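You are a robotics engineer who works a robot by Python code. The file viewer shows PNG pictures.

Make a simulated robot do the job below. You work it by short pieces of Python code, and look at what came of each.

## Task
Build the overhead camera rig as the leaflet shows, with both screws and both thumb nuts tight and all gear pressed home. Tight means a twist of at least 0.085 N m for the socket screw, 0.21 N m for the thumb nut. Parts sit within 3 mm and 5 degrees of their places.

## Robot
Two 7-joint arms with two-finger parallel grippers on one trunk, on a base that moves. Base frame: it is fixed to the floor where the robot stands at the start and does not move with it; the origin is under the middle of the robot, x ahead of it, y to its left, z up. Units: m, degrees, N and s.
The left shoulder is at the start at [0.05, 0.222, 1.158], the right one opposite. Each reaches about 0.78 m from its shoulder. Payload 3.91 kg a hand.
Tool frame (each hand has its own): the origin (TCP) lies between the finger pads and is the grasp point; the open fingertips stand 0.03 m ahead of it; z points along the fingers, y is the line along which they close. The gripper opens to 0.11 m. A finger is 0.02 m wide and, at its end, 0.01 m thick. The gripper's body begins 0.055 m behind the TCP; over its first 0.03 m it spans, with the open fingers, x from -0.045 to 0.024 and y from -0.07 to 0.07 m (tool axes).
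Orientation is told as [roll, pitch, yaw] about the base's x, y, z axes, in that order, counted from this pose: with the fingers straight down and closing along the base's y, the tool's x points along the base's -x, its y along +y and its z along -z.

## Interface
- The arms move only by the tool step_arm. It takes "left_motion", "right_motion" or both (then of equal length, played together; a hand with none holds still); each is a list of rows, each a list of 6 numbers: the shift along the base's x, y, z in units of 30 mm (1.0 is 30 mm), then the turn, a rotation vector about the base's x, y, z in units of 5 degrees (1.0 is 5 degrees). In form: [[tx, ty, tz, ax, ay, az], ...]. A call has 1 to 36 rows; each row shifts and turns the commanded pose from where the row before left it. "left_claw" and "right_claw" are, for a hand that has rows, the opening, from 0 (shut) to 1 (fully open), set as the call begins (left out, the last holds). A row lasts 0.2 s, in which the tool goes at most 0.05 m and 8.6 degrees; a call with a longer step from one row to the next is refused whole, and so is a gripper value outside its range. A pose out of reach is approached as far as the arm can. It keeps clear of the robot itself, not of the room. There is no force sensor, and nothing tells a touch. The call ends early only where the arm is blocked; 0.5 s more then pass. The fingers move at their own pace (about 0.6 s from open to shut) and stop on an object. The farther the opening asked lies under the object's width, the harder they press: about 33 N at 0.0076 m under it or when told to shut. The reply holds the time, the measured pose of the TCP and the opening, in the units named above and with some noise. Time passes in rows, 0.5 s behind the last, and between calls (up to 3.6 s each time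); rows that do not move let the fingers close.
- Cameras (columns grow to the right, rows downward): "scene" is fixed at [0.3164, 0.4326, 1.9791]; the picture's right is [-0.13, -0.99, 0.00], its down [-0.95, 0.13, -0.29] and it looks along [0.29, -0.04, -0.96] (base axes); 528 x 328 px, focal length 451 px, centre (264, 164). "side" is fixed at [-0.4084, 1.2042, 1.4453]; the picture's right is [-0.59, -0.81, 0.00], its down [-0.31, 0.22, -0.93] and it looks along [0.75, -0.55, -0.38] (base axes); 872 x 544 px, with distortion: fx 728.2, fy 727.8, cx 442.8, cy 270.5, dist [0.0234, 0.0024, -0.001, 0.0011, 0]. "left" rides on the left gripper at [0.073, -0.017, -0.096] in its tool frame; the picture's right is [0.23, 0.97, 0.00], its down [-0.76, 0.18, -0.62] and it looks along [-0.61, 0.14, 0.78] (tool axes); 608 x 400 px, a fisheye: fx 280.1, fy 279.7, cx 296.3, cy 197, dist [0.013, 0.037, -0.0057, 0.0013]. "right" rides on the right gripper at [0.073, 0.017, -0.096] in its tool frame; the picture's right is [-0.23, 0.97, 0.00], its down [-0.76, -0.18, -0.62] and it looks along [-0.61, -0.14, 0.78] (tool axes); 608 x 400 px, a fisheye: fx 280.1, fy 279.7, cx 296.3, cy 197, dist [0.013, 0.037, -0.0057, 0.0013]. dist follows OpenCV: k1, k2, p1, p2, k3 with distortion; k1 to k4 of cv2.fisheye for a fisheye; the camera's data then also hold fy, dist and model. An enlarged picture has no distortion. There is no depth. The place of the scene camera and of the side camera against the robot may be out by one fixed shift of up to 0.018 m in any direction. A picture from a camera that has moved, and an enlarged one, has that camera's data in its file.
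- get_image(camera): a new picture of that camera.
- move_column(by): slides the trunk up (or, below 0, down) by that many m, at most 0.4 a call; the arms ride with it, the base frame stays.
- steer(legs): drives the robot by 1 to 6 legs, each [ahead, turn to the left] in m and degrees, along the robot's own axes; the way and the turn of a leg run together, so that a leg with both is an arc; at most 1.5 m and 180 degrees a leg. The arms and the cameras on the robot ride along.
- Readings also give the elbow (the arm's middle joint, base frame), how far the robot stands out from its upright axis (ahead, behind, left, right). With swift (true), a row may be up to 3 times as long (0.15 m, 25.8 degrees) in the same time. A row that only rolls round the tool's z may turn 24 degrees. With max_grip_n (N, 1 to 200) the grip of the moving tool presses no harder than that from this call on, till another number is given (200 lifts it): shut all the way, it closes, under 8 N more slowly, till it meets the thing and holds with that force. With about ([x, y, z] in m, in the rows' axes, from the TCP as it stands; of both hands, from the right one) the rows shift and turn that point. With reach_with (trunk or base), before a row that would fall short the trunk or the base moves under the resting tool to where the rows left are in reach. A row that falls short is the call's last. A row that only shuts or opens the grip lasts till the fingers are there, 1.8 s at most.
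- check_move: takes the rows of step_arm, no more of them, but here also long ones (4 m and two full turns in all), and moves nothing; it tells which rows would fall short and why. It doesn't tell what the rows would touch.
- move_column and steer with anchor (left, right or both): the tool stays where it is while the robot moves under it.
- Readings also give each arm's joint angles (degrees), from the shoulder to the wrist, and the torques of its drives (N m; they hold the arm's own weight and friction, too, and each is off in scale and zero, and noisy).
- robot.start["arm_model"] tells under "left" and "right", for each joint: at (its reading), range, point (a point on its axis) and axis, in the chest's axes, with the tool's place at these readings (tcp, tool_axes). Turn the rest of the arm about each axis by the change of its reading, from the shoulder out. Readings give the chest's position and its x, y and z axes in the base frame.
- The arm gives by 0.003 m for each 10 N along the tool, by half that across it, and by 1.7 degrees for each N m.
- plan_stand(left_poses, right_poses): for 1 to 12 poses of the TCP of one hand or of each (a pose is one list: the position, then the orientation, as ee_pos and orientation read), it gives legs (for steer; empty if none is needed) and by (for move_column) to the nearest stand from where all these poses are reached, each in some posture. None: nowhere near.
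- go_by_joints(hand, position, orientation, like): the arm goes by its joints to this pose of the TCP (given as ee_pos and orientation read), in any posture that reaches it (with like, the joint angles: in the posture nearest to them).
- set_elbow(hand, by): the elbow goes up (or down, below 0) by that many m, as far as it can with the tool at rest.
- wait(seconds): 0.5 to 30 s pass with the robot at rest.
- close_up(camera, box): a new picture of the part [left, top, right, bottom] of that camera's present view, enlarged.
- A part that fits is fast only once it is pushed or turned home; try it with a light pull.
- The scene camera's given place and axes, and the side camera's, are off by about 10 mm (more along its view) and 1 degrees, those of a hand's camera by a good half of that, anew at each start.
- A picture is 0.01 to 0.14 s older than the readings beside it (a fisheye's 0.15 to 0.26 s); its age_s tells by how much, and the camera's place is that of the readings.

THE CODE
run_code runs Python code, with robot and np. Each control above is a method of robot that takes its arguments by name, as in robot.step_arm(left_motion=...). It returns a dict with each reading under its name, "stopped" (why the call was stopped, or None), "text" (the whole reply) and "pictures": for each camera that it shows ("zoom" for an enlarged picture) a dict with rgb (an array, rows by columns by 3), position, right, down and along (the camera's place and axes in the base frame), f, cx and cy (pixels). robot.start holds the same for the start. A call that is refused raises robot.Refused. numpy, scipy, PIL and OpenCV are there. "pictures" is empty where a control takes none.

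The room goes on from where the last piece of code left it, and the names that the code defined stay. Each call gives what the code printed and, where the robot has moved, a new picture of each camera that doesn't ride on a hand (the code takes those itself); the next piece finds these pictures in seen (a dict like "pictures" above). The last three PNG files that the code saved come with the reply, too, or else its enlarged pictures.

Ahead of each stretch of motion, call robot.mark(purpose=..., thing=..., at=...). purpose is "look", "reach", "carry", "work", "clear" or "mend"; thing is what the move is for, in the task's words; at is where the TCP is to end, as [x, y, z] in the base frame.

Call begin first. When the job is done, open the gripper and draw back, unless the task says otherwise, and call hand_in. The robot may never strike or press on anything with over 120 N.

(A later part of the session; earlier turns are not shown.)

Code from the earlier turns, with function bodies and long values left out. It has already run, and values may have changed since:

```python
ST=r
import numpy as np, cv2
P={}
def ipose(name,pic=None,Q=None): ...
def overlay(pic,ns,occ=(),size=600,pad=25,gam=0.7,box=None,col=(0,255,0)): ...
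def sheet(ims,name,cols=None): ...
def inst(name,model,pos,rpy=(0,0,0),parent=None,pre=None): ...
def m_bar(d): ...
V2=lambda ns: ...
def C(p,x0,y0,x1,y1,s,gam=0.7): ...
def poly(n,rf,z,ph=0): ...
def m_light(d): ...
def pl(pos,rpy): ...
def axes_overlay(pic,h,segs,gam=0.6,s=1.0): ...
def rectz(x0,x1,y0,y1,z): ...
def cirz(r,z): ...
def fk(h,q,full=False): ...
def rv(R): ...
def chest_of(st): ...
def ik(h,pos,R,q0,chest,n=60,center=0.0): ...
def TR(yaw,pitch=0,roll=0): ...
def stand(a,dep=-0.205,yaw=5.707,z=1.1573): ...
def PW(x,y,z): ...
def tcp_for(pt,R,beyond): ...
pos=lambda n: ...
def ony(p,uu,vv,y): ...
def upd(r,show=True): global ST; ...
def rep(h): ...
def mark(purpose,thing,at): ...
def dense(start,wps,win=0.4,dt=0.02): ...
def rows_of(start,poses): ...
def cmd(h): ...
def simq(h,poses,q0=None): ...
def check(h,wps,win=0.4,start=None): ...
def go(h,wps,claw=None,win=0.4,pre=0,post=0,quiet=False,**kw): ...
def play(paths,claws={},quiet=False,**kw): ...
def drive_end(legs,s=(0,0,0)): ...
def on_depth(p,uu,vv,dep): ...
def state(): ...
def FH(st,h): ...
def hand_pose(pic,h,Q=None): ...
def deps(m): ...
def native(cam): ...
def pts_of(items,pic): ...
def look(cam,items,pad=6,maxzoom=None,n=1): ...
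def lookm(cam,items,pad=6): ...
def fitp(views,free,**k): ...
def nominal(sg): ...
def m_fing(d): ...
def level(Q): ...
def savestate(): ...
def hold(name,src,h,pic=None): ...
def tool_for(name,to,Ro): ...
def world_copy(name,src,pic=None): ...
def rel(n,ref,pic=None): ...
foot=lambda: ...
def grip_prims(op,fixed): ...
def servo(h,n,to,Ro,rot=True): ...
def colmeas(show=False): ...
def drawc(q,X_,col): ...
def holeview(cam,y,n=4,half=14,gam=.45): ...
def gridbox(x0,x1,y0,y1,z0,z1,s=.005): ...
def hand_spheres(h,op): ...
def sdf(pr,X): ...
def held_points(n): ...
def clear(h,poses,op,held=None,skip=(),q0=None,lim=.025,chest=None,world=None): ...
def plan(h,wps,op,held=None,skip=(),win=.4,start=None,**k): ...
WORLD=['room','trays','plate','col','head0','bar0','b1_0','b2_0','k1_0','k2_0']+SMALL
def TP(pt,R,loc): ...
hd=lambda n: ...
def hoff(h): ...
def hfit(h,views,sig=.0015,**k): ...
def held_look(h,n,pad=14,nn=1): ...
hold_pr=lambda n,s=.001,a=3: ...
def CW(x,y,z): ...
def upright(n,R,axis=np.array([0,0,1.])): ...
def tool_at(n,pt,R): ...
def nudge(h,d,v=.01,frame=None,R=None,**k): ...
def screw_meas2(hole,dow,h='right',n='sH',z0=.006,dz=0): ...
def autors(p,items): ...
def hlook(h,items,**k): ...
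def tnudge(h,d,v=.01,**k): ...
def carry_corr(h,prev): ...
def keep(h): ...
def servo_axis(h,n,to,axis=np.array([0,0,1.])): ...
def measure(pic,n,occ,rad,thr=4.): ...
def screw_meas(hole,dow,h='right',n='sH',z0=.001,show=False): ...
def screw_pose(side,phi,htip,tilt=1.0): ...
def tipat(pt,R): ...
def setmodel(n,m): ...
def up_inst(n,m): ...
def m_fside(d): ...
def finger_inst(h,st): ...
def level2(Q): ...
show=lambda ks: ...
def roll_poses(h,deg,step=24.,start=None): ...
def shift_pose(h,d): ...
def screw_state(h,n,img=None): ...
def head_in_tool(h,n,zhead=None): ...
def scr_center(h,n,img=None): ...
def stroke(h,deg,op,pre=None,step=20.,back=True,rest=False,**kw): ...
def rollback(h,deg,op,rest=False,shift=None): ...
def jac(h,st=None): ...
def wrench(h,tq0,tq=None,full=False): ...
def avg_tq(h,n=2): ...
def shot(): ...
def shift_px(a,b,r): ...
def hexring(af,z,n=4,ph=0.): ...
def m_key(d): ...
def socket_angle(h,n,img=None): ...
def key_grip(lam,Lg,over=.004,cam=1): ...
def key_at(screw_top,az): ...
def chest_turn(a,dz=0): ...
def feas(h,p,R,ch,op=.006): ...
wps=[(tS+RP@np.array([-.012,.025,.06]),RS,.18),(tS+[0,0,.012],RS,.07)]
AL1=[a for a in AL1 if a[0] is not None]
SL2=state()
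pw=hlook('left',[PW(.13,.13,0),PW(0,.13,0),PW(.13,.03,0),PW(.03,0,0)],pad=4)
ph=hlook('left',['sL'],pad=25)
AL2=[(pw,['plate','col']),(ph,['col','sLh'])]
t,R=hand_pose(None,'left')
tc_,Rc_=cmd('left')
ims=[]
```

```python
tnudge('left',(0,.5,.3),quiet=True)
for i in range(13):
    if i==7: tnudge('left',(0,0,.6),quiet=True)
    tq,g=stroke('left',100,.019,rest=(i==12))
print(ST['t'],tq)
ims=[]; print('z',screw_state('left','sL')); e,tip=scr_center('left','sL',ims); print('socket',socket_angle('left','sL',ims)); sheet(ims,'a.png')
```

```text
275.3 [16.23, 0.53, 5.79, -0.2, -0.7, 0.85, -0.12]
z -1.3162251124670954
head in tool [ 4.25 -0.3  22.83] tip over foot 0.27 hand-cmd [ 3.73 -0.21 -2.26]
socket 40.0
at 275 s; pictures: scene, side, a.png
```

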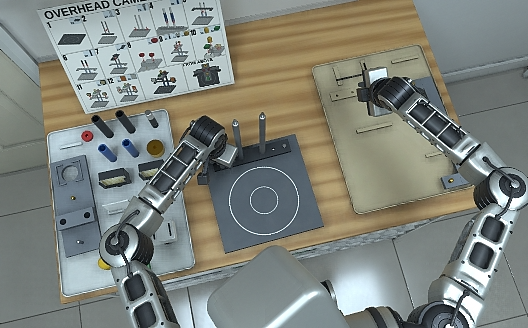

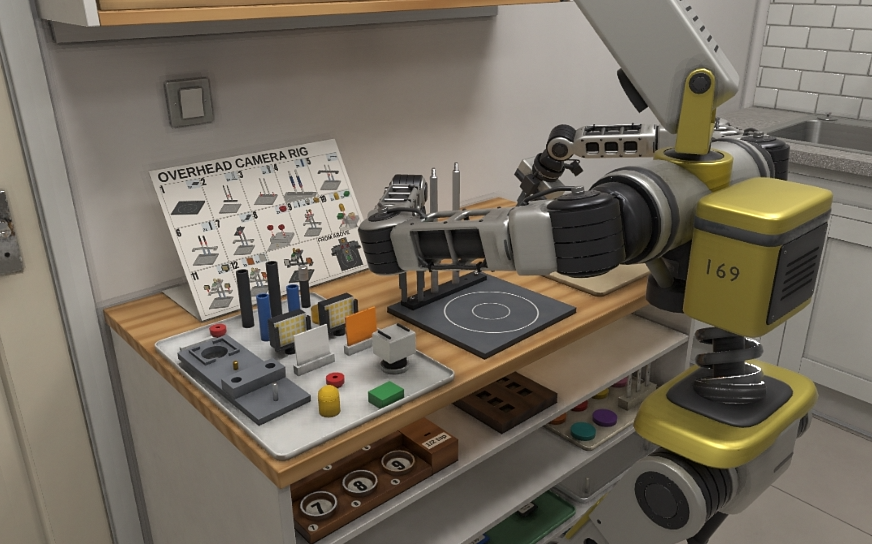

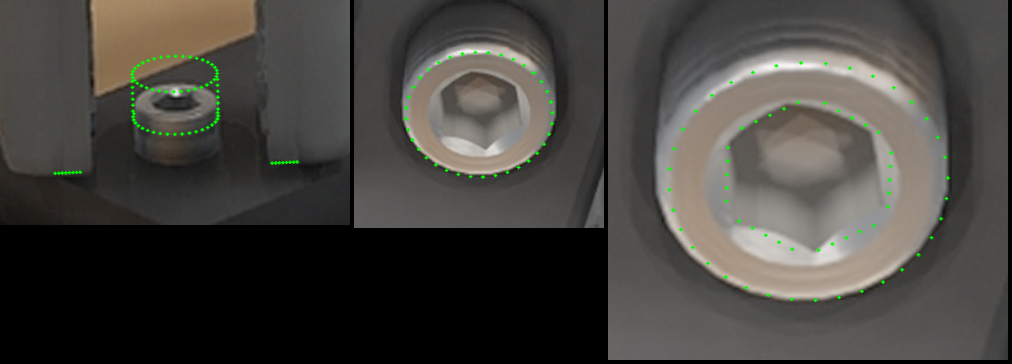

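```python
import os,glob,inspect,time
print(os.getcwd())
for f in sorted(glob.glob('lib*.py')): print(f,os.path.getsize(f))
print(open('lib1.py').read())
from PIL import Image
Image.new('RGB',(8,8)).save('a.png')
```

```text
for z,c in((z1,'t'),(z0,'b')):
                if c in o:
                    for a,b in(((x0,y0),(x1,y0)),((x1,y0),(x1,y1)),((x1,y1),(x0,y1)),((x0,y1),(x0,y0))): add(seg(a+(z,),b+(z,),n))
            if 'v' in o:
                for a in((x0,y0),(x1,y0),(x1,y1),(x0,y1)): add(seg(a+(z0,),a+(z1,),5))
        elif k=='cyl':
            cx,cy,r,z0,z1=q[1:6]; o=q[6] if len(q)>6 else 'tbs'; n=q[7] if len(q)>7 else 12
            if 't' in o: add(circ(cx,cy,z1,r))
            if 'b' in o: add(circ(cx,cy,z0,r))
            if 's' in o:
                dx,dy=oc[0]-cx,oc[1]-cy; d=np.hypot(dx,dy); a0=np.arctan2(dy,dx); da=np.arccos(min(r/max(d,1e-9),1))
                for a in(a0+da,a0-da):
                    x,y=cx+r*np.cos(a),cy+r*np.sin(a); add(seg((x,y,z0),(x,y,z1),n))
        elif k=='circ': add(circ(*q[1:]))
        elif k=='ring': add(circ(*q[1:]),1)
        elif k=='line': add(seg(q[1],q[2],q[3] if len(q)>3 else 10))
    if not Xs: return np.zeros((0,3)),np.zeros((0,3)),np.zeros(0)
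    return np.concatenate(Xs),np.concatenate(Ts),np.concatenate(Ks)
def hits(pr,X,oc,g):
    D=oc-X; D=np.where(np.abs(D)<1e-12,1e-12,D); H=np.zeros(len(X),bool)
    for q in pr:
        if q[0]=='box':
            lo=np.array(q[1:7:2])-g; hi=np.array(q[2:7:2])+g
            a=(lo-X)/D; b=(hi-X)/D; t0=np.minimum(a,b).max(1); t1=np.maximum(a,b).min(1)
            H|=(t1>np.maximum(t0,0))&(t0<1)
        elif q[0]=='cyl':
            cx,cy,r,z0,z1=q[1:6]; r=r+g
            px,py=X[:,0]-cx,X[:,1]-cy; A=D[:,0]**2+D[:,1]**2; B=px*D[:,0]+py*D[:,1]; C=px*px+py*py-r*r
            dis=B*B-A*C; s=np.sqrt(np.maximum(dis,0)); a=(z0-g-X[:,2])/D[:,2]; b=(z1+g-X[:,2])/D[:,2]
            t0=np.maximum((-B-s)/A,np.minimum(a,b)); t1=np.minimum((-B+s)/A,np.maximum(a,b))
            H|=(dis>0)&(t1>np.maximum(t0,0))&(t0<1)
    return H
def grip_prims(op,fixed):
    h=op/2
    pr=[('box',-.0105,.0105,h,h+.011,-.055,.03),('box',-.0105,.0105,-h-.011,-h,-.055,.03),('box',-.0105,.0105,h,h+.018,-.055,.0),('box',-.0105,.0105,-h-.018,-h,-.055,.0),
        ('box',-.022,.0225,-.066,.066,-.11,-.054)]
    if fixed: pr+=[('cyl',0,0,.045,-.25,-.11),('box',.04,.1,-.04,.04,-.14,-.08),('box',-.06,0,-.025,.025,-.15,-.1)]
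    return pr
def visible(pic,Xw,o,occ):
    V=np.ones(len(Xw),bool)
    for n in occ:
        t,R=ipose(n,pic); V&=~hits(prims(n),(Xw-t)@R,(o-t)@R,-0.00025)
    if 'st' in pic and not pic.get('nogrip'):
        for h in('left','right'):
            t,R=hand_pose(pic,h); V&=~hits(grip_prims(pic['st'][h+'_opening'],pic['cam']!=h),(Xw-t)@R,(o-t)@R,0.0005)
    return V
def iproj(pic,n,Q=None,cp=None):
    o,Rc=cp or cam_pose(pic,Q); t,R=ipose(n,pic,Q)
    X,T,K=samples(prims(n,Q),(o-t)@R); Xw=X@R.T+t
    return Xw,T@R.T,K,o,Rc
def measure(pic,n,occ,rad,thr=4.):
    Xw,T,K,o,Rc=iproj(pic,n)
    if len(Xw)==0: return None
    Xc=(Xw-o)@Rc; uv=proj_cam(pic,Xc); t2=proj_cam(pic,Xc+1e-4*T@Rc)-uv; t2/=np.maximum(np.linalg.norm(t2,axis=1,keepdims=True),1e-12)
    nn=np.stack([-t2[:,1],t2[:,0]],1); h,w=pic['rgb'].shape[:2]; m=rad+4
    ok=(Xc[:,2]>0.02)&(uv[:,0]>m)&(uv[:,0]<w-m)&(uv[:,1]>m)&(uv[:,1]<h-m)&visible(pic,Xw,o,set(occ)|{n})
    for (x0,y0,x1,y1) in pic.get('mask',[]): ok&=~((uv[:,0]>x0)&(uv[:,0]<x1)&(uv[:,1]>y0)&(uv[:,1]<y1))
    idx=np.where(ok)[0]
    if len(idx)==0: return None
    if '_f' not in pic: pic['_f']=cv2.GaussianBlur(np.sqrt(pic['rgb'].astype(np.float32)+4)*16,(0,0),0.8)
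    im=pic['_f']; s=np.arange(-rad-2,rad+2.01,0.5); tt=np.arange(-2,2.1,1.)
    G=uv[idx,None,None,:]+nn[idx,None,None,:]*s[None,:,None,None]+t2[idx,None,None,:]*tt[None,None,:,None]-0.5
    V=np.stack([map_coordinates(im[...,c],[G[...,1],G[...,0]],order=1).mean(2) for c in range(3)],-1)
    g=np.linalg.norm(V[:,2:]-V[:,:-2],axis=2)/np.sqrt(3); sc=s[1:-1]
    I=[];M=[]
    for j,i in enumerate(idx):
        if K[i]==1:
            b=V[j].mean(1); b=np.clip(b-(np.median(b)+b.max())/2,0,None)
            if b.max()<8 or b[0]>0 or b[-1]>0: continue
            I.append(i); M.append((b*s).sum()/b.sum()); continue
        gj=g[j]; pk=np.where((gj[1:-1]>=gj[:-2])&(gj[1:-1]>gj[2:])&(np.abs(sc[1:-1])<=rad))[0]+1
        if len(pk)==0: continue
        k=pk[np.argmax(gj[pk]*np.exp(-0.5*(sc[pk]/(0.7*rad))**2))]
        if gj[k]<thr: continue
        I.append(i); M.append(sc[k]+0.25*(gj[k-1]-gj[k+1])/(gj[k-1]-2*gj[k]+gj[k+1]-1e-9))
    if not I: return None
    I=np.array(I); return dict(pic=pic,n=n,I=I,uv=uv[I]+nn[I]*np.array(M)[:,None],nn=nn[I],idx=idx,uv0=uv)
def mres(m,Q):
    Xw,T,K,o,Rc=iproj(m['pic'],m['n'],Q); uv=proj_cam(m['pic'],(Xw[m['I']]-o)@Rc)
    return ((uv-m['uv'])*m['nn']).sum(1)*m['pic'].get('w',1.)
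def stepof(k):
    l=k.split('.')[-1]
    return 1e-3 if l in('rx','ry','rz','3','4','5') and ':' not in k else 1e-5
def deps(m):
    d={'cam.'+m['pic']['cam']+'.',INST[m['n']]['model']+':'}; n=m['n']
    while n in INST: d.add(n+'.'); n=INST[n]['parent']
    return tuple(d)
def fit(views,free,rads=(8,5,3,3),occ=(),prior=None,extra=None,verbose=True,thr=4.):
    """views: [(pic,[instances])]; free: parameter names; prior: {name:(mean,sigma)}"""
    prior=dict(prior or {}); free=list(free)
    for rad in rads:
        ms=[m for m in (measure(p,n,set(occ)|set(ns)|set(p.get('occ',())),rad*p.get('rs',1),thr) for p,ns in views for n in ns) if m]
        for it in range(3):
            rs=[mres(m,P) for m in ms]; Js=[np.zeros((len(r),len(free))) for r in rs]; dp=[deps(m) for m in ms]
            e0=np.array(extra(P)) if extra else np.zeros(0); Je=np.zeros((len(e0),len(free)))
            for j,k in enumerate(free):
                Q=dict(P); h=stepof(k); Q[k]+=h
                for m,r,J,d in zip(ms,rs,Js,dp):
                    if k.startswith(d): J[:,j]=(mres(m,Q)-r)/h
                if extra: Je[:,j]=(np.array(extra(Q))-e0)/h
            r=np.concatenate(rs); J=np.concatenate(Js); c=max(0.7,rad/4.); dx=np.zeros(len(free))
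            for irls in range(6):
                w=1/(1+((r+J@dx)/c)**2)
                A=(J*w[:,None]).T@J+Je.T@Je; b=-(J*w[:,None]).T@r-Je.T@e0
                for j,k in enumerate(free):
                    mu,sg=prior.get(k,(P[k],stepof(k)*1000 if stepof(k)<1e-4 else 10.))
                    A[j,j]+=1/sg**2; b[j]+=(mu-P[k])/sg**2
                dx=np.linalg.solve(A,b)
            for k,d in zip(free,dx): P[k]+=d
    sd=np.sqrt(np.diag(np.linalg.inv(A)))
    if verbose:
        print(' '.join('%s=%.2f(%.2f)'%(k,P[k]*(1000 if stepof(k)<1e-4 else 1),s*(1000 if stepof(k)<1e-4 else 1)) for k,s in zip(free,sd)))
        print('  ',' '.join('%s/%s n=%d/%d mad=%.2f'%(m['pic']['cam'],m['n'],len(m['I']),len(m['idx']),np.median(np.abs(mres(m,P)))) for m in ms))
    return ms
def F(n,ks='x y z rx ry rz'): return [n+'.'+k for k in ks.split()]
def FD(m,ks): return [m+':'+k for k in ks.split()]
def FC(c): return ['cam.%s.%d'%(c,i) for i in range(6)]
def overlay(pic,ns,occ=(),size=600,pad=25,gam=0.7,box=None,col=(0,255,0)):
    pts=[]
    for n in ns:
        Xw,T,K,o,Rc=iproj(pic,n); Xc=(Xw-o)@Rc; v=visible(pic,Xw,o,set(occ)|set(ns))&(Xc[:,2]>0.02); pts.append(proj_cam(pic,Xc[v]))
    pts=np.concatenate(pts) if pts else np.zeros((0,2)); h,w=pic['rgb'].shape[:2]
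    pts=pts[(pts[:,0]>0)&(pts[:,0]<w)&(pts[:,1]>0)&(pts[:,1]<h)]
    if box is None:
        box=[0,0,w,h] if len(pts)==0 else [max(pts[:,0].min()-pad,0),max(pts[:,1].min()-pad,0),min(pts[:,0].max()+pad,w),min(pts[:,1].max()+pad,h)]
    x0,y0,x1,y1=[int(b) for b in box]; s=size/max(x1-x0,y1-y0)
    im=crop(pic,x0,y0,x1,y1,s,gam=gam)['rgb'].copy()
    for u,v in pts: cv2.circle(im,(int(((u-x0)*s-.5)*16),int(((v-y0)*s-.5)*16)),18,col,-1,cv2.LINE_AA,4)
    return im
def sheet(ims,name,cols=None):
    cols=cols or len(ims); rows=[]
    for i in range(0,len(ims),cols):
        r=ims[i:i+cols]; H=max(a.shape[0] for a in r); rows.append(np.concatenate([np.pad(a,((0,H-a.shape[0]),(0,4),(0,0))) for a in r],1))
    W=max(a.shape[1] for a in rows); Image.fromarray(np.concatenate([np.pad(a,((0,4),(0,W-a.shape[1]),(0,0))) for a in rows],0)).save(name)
at 275 s; pictures: a.png
```

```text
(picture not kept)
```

```python
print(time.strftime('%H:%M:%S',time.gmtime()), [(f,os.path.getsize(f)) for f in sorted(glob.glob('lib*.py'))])
s=open('lib1.py').read(); print(s[:len(s)-7400])
Image.new('RGB',(8,8)).save('a.png')
```

```text
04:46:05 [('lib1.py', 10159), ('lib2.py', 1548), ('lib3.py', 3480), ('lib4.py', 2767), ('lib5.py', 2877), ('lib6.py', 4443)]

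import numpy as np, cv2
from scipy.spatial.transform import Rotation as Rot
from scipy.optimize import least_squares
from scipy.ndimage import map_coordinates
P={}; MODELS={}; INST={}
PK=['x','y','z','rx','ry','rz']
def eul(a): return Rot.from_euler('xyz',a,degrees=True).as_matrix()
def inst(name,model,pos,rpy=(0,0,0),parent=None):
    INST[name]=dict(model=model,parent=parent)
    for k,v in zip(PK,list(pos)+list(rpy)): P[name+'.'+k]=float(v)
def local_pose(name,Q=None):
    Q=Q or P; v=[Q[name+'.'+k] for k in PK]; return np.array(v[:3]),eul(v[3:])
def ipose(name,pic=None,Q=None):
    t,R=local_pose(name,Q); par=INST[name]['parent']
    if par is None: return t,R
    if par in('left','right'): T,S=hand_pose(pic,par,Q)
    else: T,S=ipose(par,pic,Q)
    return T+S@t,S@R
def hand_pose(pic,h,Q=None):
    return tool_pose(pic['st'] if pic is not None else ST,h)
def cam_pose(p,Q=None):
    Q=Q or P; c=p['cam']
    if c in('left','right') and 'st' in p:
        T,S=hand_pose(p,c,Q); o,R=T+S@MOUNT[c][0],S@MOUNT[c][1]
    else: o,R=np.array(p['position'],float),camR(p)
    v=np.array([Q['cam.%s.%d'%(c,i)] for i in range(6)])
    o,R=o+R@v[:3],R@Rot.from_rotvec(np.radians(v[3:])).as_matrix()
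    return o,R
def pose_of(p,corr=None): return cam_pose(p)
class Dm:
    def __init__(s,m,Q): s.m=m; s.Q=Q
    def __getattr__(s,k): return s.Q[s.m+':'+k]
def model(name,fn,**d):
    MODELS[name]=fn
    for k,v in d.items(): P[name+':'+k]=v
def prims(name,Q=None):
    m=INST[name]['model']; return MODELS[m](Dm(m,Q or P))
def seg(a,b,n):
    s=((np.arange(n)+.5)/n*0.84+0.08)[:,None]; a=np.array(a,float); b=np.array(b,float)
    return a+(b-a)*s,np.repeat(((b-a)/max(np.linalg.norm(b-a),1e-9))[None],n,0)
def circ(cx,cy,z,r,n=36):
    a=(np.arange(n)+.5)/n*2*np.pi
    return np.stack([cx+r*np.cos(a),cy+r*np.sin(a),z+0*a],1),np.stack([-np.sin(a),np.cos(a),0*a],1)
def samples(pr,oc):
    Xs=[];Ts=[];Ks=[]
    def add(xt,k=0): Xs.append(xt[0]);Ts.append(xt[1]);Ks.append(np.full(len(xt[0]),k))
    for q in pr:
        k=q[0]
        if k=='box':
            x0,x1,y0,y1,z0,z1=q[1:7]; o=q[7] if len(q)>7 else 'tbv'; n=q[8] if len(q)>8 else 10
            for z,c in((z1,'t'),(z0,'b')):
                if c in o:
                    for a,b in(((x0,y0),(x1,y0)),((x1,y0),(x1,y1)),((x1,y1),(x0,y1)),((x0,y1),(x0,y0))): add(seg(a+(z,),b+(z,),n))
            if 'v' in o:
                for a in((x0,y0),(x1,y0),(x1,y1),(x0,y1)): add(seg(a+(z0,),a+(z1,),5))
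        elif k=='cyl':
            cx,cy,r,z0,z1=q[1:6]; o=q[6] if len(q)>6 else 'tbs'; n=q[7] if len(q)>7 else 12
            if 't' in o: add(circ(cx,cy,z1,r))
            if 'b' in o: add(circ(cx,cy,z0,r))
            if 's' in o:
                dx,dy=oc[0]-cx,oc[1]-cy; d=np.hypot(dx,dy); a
at 275 s; pictures: a.png
```

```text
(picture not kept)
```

```python
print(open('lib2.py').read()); print('#########'); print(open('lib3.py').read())
Image.new('RGB',(8,8)).save('a.png')
```

```text
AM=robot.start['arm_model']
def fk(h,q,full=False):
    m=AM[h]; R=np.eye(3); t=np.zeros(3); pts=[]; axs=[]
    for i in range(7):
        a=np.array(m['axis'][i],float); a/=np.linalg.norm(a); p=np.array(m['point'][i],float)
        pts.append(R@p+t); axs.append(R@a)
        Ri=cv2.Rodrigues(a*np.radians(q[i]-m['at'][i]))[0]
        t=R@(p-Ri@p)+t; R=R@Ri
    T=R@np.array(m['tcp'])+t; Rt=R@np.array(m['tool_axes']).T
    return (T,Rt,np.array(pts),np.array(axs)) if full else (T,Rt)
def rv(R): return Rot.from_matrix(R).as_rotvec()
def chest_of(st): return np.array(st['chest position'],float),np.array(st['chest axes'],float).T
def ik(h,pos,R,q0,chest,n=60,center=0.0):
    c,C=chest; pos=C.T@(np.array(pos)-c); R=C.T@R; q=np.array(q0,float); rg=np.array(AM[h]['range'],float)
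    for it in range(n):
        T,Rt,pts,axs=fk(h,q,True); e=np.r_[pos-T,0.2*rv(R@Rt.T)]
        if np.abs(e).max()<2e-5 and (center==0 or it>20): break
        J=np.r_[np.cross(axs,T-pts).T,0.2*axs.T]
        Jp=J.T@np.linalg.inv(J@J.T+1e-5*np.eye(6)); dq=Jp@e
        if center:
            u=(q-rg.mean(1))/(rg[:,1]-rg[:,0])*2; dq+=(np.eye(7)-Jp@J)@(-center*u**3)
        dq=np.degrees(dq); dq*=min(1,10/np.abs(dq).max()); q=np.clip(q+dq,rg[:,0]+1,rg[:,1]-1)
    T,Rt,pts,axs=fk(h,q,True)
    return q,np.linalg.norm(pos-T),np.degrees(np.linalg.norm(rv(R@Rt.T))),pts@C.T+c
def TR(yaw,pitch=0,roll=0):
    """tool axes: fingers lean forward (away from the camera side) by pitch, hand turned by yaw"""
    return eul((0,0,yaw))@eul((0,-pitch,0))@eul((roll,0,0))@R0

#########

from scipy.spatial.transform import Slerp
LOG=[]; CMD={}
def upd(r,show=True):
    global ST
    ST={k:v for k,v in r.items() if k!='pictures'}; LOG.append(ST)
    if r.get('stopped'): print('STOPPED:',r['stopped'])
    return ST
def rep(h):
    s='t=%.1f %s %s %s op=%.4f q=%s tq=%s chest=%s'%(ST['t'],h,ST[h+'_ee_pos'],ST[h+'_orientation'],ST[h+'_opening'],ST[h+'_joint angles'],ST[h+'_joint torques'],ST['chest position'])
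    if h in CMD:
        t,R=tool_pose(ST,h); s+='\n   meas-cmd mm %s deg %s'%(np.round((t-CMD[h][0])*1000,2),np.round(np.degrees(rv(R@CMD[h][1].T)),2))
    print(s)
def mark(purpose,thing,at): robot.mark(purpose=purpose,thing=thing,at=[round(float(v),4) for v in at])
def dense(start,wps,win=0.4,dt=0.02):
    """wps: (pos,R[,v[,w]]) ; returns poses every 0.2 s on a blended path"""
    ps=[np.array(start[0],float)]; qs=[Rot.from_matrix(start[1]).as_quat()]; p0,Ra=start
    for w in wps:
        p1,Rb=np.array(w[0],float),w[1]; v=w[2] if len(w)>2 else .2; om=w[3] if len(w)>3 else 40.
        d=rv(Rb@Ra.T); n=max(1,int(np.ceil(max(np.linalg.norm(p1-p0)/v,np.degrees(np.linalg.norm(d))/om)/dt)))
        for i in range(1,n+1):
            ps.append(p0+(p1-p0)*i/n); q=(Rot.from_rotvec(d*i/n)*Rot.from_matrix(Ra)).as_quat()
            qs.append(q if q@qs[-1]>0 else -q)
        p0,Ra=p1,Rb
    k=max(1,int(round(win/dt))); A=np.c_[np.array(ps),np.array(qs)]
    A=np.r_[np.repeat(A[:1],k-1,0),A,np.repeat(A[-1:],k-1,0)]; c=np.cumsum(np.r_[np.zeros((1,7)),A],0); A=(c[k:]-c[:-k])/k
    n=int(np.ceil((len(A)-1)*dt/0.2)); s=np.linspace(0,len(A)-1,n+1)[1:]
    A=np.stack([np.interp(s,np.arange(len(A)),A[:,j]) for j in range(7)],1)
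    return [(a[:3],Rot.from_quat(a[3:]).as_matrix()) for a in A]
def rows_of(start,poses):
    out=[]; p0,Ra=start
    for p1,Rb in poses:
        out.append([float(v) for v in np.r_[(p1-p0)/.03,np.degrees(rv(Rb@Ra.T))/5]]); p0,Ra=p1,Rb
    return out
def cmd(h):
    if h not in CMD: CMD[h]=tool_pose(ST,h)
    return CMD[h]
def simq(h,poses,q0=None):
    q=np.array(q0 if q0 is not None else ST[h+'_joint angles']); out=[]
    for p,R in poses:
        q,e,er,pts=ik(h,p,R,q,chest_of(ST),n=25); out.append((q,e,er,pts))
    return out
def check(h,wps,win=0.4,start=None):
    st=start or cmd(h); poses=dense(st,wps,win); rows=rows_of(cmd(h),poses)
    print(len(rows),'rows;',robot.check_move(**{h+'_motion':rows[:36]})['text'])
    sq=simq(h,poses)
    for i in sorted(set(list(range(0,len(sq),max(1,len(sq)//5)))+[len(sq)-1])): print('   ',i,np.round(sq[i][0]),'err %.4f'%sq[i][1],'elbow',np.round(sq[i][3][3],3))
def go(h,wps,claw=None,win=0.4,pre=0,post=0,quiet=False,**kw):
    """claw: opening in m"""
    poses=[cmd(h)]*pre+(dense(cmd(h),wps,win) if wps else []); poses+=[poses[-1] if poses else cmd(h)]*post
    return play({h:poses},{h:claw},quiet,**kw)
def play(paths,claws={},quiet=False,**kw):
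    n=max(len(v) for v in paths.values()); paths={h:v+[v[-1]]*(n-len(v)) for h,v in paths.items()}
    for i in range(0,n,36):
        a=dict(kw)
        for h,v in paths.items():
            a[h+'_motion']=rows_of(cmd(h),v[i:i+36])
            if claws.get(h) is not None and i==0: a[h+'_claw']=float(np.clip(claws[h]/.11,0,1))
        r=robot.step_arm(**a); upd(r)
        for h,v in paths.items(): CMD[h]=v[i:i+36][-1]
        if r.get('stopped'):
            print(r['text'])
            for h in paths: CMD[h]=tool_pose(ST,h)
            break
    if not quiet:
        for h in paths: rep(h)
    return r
at 275 s; pictures: a.png
```

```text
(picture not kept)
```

```python
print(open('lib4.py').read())
Image.new('RGB',(8,8)).save('a.png')
```

```text
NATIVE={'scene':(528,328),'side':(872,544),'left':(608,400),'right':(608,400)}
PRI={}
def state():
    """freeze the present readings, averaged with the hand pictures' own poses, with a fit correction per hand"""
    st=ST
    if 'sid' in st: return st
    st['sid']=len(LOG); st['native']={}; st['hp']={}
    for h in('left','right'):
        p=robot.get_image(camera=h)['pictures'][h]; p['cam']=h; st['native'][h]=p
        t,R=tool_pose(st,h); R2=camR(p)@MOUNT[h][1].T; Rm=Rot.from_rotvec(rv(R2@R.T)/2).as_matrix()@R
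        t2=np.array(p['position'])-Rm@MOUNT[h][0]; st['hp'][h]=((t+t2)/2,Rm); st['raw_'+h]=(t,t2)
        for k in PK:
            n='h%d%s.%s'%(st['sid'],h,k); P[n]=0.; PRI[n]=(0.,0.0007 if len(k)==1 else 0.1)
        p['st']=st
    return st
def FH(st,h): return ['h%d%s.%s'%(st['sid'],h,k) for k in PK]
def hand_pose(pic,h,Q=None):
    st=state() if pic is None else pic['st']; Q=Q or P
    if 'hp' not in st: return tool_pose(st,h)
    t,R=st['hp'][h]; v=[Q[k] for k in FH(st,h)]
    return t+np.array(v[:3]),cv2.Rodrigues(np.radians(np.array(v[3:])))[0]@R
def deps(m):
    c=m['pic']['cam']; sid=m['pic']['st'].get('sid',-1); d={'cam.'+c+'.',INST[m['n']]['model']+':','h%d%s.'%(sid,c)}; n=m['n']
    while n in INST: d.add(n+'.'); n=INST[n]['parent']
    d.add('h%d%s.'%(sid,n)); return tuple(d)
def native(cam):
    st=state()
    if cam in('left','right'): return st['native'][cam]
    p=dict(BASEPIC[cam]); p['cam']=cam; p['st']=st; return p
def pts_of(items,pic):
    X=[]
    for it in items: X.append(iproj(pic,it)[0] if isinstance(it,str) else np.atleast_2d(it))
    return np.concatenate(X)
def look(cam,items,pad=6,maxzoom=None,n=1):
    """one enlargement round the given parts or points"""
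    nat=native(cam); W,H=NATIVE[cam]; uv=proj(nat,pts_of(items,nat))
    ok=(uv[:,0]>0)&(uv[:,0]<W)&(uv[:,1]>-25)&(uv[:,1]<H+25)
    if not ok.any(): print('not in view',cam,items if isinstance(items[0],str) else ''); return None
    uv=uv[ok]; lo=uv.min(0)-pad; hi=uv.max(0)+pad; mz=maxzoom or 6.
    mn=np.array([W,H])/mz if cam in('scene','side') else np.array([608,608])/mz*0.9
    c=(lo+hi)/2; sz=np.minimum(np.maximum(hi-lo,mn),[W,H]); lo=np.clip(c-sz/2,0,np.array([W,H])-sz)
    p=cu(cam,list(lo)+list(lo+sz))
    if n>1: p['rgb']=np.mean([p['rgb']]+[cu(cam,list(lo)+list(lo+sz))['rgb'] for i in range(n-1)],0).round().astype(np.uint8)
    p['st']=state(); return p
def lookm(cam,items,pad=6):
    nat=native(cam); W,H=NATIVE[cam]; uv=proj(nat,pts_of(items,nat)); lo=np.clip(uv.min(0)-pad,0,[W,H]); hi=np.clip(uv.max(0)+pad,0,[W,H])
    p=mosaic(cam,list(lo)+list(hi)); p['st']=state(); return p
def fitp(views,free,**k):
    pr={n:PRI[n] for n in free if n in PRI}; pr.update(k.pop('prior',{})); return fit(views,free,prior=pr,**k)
at 275 s; pictures: a.png
```

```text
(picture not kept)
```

```python
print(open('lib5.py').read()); print('#########'); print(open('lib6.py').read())
Image.new('RGB',(8,8)).save('a.png')
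```

```text
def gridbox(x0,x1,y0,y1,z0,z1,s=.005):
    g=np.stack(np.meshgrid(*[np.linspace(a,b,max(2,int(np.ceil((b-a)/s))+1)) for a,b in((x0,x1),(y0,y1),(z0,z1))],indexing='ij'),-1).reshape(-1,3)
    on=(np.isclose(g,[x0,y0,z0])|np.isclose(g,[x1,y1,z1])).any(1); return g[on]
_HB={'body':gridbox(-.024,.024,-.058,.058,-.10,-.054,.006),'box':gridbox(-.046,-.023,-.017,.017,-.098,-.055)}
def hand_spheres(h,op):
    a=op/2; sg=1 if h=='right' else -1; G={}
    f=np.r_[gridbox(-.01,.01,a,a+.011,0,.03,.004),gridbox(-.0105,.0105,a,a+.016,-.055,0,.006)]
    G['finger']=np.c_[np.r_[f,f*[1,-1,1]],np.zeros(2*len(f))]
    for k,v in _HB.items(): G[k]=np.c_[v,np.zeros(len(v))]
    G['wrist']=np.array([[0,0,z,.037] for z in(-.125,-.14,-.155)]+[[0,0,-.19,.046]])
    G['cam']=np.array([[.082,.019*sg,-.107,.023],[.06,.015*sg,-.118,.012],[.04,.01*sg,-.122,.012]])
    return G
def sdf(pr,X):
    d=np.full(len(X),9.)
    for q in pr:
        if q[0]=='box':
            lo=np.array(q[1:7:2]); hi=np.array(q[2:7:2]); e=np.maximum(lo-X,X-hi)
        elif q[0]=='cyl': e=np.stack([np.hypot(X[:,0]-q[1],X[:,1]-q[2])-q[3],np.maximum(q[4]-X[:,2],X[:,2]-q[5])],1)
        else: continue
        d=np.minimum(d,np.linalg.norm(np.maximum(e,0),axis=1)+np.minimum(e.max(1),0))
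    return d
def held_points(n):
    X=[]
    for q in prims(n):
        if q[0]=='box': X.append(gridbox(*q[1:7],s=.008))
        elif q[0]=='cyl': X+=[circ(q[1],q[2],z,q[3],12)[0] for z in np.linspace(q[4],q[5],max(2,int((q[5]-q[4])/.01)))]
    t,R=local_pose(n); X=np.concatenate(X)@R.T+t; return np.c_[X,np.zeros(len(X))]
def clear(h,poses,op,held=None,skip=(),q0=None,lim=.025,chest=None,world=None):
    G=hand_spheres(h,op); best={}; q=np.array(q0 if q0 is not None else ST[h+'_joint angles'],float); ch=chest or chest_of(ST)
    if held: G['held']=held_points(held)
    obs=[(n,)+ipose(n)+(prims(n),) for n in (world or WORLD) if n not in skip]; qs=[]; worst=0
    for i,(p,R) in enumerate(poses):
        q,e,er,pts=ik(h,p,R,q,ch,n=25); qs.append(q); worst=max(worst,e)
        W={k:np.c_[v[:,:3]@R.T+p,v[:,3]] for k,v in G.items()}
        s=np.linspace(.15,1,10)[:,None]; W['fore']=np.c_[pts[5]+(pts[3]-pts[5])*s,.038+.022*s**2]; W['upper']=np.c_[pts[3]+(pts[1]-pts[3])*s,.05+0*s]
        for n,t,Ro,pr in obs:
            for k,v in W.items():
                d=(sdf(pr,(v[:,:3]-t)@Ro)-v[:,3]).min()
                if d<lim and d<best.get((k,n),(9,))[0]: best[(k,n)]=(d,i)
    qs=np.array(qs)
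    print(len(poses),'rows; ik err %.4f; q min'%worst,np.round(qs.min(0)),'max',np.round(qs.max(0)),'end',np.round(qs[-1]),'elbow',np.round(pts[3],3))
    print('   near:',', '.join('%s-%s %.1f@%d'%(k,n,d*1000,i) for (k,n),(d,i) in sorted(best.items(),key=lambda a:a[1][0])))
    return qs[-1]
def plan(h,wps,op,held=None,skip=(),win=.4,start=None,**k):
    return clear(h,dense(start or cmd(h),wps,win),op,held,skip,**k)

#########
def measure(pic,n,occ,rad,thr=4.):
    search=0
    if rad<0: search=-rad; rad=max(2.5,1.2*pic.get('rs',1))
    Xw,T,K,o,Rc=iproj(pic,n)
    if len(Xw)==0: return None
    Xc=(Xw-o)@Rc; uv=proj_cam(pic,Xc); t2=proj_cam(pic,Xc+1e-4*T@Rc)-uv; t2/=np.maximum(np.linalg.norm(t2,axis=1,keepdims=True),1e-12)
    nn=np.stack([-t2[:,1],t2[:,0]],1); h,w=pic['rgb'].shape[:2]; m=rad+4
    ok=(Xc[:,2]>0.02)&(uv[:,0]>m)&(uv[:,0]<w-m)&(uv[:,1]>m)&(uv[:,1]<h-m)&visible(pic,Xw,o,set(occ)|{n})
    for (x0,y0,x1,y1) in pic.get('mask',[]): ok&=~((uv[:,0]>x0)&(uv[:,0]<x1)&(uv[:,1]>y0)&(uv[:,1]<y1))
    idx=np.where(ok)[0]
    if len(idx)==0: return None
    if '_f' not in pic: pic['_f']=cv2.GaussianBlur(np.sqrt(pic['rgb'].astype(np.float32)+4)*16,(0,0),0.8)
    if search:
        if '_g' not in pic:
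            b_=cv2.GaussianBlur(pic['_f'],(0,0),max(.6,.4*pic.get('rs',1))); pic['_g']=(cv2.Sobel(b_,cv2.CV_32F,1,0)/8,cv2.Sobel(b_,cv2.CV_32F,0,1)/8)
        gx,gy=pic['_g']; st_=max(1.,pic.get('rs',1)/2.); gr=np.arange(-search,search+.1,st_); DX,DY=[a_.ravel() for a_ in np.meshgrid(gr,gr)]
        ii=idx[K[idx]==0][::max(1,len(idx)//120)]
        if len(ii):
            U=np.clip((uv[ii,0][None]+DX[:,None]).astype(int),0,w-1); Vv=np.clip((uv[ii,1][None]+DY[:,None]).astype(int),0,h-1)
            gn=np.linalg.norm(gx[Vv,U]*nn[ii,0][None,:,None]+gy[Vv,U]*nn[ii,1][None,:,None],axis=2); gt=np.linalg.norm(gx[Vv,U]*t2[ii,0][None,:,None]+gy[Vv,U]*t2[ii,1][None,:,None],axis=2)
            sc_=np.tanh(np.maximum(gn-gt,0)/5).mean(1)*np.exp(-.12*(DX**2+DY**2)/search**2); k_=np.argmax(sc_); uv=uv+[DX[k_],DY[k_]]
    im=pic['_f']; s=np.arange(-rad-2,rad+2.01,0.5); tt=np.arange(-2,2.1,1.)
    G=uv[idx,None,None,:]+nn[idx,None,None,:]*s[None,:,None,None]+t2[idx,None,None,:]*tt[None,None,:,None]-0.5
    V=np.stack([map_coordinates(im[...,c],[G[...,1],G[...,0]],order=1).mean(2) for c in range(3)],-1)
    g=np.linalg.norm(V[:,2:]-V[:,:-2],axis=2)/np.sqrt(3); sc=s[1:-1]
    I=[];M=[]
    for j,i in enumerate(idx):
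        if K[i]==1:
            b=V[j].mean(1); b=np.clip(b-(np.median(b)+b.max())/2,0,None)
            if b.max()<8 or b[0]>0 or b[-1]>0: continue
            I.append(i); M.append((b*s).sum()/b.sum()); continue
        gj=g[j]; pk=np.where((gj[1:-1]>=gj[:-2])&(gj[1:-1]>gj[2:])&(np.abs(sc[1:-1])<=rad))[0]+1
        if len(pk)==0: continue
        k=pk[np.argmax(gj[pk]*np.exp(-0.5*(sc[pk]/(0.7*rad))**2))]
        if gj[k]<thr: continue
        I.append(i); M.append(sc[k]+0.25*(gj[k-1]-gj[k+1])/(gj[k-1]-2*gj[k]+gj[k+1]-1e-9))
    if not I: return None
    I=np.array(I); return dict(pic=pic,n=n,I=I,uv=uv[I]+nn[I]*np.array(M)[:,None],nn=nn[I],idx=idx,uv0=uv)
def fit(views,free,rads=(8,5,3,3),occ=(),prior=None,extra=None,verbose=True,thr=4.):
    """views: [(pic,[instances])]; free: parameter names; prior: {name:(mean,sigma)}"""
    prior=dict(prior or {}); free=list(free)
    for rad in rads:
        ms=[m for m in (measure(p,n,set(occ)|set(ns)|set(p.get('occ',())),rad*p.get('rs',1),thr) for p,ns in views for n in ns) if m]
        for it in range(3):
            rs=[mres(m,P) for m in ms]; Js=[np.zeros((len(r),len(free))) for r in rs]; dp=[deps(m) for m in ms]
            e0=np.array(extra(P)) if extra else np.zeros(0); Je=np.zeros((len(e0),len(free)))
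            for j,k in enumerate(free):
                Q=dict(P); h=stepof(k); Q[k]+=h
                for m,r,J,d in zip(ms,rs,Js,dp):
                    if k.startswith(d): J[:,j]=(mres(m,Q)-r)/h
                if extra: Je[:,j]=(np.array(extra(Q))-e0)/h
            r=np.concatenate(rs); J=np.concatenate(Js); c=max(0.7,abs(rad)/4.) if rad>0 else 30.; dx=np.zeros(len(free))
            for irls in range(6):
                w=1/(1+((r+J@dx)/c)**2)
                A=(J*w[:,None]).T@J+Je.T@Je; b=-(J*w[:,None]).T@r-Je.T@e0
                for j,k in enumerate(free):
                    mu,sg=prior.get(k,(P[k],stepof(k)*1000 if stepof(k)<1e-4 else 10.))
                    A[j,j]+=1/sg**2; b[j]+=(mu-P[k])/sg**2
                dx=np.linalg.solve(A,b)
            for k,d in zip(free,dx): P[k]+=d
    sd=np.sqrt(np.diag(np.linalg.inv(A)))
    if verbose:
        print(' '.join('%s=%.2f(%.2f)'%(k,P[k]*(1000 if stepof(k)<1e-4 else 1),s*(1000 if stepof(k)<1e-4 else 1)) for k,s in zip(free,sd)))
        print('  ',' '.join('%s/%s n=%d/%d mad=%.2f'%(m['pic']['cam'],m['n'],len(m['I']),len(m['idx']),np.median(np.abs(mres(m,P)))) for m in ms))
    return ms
at 275 s; pictures: a.png
```

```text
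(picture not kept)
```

```python
import types
fn=[k for k,v in list(globals().items()) if isinstance(v,types.FunctionType)]
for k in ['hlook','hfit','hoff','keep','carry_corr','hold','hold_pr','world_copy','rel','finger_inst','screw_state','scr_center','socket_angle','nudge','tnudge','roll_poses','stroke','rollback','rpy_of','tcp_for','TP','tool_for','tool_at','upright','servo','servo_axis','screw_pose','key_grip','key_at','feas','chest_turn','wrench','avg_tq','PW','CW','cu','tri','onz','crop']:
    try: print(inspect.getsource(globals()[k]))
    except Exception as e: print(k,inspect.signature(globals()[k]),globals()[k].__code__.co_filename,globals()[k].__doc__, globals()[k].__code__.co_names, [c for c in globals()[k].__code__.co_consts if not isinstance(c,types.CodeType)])
print(fn)
Image.new('RGB',(8,8)).save('a.png')
```

```text
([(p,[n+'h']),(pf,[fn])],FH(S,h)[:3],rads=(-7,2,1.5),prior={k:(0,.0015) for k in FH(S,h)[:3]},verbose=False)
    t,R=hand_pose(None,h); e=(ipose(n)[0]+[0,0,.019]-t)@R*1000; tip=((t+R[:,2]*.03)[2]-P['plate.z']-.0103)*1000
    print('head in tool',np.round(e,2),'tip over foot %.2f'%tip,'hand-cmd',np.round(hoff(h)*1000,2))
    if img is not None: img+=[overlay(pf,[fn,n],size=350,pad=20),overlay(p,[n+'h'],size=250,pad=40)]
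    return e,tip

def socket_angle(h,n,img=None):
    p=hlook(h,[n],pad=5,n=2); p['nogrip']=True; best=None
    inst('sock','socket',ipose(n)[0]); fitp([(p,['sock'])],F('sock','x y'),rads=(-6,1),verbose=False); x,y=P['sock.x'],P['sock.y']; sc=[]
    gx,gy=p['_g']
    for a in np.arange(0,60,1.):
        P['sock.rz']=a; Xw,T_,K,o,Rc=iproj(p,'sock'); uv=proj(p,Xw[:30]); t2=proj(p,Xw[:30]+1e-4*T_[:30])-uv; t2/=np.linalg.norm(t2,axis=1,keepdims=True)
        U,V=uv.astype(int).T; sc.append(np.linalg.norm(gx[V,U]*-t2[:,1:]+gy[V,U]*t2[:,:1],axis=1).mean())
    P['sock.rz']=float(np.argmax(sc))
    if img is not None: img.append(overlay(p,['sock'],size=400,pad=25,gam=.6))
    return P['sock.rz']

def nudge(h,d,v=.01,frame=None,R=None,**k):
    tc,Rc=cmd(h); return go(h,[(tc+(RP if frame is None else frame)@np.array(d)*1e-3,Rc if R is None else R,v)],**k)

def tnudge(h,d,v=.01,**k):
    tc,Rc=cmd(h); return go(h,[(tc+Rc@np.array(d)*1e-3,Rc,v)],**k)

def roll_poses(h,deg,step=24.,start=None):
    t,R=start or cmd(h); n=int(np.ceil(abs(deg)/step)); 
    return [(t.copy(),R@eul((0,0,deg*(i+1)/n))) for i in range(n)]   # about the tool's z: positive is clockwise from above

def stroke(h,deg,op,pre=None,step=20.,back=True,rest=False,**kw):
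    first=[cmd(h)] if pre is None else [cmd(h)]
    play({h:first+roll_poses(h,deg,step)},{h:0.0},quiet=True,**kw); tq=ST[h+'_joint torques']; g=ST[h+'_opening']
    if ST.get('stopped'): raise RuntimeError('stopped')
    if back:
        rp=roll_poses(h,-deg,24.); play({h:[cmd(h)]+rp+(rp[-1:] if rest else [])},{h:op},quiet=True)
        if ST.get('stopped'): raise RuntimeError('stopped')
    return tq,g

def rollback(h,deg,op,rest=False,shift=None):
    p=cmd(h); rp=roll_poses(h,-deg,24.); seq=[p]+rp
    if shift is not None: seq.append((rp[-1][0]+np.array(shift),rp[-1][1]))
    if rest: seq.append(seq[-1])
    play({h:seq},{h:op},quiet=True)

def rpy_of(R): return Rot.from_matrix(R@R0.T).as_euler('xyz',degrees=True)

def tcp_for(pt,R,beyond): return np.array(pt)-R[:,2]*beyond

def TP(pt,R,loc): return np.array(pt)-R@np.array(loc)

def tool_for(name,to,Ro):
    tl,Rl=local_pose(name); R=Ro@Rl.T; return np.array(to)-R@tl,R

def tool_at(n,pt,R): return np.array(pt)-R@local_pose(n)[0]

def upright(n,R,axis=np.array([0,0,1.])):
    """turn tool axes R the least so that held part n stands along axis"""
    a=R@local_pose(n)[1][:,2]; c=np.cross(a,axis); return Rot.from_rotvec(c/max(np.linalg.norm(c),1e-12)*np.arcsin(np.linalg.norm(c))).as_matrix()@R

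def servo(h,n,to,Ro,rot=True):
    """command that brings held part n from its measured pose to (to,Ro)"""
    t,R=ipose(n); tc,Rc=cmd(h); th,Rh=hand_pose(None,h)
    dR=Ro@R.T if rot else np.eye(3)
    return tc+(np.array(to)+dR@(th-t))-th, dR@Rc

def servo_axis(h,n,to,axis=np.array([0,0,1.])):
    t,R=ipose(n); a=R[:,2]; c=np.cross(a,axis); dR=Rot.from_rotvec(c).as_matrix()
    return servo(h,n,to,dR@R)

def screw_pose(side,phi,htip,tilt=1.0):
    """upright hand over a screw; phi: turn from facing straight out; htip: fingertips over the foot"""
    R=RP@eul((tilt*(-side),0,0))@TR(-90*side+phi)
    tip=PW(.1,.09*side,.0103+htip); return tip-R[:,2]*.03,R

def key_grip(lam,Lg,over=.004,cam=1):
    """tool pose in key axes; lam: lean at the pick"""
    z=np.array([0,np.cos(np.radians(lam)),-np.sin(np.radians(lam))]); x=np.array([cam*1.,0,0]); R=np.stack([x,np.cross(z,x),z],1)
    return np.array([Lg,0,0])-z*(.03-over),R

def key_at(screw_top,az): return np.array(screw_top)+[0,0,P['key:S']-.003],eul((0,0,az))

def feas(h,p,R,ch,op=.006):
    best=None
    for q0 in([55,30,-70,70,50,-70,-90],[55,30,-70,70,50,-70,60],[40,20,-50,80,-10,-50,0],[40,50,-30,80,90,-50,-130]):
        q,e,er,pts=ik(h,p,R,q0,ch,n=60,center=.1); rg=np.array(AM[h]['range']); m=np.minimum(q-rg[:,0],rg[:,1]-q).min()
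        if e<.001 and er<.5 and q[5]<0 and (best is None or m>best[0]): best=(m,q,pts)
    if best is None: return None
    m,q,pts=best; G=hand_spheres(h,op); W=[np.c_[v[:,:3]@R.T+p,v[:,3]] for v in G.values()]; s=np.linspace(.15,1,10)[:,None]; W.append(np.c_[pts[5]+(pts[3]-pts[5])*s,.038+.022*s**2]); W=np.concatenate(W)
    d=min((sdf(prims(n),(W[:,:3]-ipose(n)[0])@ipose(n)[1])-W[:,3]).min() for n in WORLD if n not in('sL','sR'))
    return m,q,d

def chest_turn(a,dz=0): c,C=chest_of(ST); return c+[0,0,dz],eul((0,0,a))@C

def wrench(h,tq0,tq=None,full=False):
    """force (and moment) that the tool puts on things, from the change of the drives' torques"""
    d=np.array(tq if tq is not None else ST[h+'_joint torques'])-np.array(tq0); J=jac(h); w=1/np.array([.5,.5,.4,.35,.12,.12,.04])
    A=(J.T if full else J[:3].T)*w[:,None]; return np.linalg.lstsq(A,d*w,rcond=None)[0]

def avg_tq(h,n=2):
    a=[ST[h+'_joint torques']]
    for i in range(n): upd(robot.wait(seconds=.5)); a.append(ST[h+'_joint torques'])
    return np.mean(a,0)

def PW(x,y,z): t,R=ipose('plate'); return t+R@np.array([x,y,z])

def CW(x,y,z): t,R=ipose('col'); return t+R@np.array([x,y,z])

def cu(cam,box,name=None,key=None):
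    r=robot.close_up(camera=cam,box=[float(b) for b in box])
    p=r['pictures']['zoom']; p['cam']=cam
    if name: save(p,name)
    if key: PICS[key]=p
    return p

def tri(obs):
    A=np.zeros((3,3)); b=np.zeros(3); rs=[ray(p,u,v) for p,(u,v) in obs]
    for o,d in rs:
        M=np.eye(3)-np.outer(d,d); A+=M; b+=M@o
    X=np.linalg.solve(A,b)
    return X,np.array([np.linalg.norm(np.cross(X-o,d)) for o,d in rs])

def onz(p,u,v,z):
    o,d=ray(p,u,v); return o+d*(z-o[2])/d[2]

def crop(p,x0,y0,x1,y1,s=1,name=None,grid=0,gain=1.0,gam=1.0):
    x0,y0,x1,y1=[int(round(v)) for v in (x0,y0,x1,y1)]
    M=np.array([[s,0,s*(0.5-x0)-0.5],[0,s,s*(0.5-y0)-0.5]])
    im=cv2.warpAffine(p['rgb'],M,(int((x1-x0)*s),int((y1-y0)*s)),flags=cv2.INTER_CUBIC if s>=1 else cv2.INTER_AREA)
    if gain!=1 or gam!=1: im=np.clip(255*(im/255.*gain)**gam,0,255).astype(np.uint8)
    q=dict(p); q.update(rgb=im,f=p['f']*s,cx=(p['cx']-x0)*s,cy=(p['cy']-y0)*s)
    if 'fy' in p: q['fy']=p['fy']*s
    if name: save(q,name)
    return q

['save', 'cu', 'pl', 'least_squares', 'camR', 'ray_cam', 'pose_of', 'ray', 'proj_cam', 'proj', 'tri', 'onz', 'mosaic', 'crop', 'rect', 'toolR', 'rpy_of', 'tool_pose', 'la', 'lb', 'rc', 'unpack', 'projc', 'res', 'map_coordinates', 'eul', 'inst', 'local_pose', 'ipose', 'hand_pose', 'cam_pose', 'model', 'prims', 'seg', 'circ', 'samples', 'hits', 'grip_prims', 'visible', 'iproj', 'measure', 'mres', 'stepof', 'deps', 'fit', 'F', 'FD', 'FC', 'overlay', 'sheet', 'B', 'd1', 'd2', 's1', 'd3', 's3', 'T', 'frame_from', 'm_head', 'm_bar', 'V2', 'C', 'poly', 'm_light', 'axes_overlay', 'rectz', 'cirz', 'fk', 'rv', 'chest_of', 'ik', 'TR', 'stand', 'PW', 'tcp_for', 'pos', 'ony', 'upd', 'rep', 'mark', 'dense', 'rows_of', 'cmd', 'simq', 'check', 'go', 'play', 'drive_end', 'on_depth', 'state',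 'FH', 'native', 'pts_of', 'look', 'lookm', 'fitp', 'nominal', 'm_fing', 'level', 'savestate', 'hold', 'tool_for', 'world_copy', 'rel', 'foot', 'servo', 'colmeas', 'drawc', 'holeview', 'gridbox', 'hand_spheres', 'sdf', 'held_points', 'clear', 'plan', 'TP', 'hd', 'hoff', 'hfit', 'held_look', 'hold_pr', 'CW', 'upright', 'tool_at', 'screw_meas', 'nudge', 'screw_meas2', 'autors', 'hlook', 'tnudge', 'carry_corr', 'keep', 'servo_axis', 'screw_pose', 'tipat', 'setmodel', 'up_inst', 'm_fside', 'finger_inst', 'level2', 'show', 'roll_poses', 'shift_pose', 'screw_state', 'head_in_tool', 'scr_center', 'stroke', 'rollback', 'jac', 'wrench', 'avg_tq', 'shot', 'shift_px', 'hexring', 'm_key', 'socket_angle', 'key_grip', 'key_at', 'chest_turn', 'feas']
at 275 s; pictures: a.png
```

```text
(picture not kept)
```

```python
Image.new('RGB',(8,8)).save('a.png')
```

```text
at 275 s; pictures: a.png
```

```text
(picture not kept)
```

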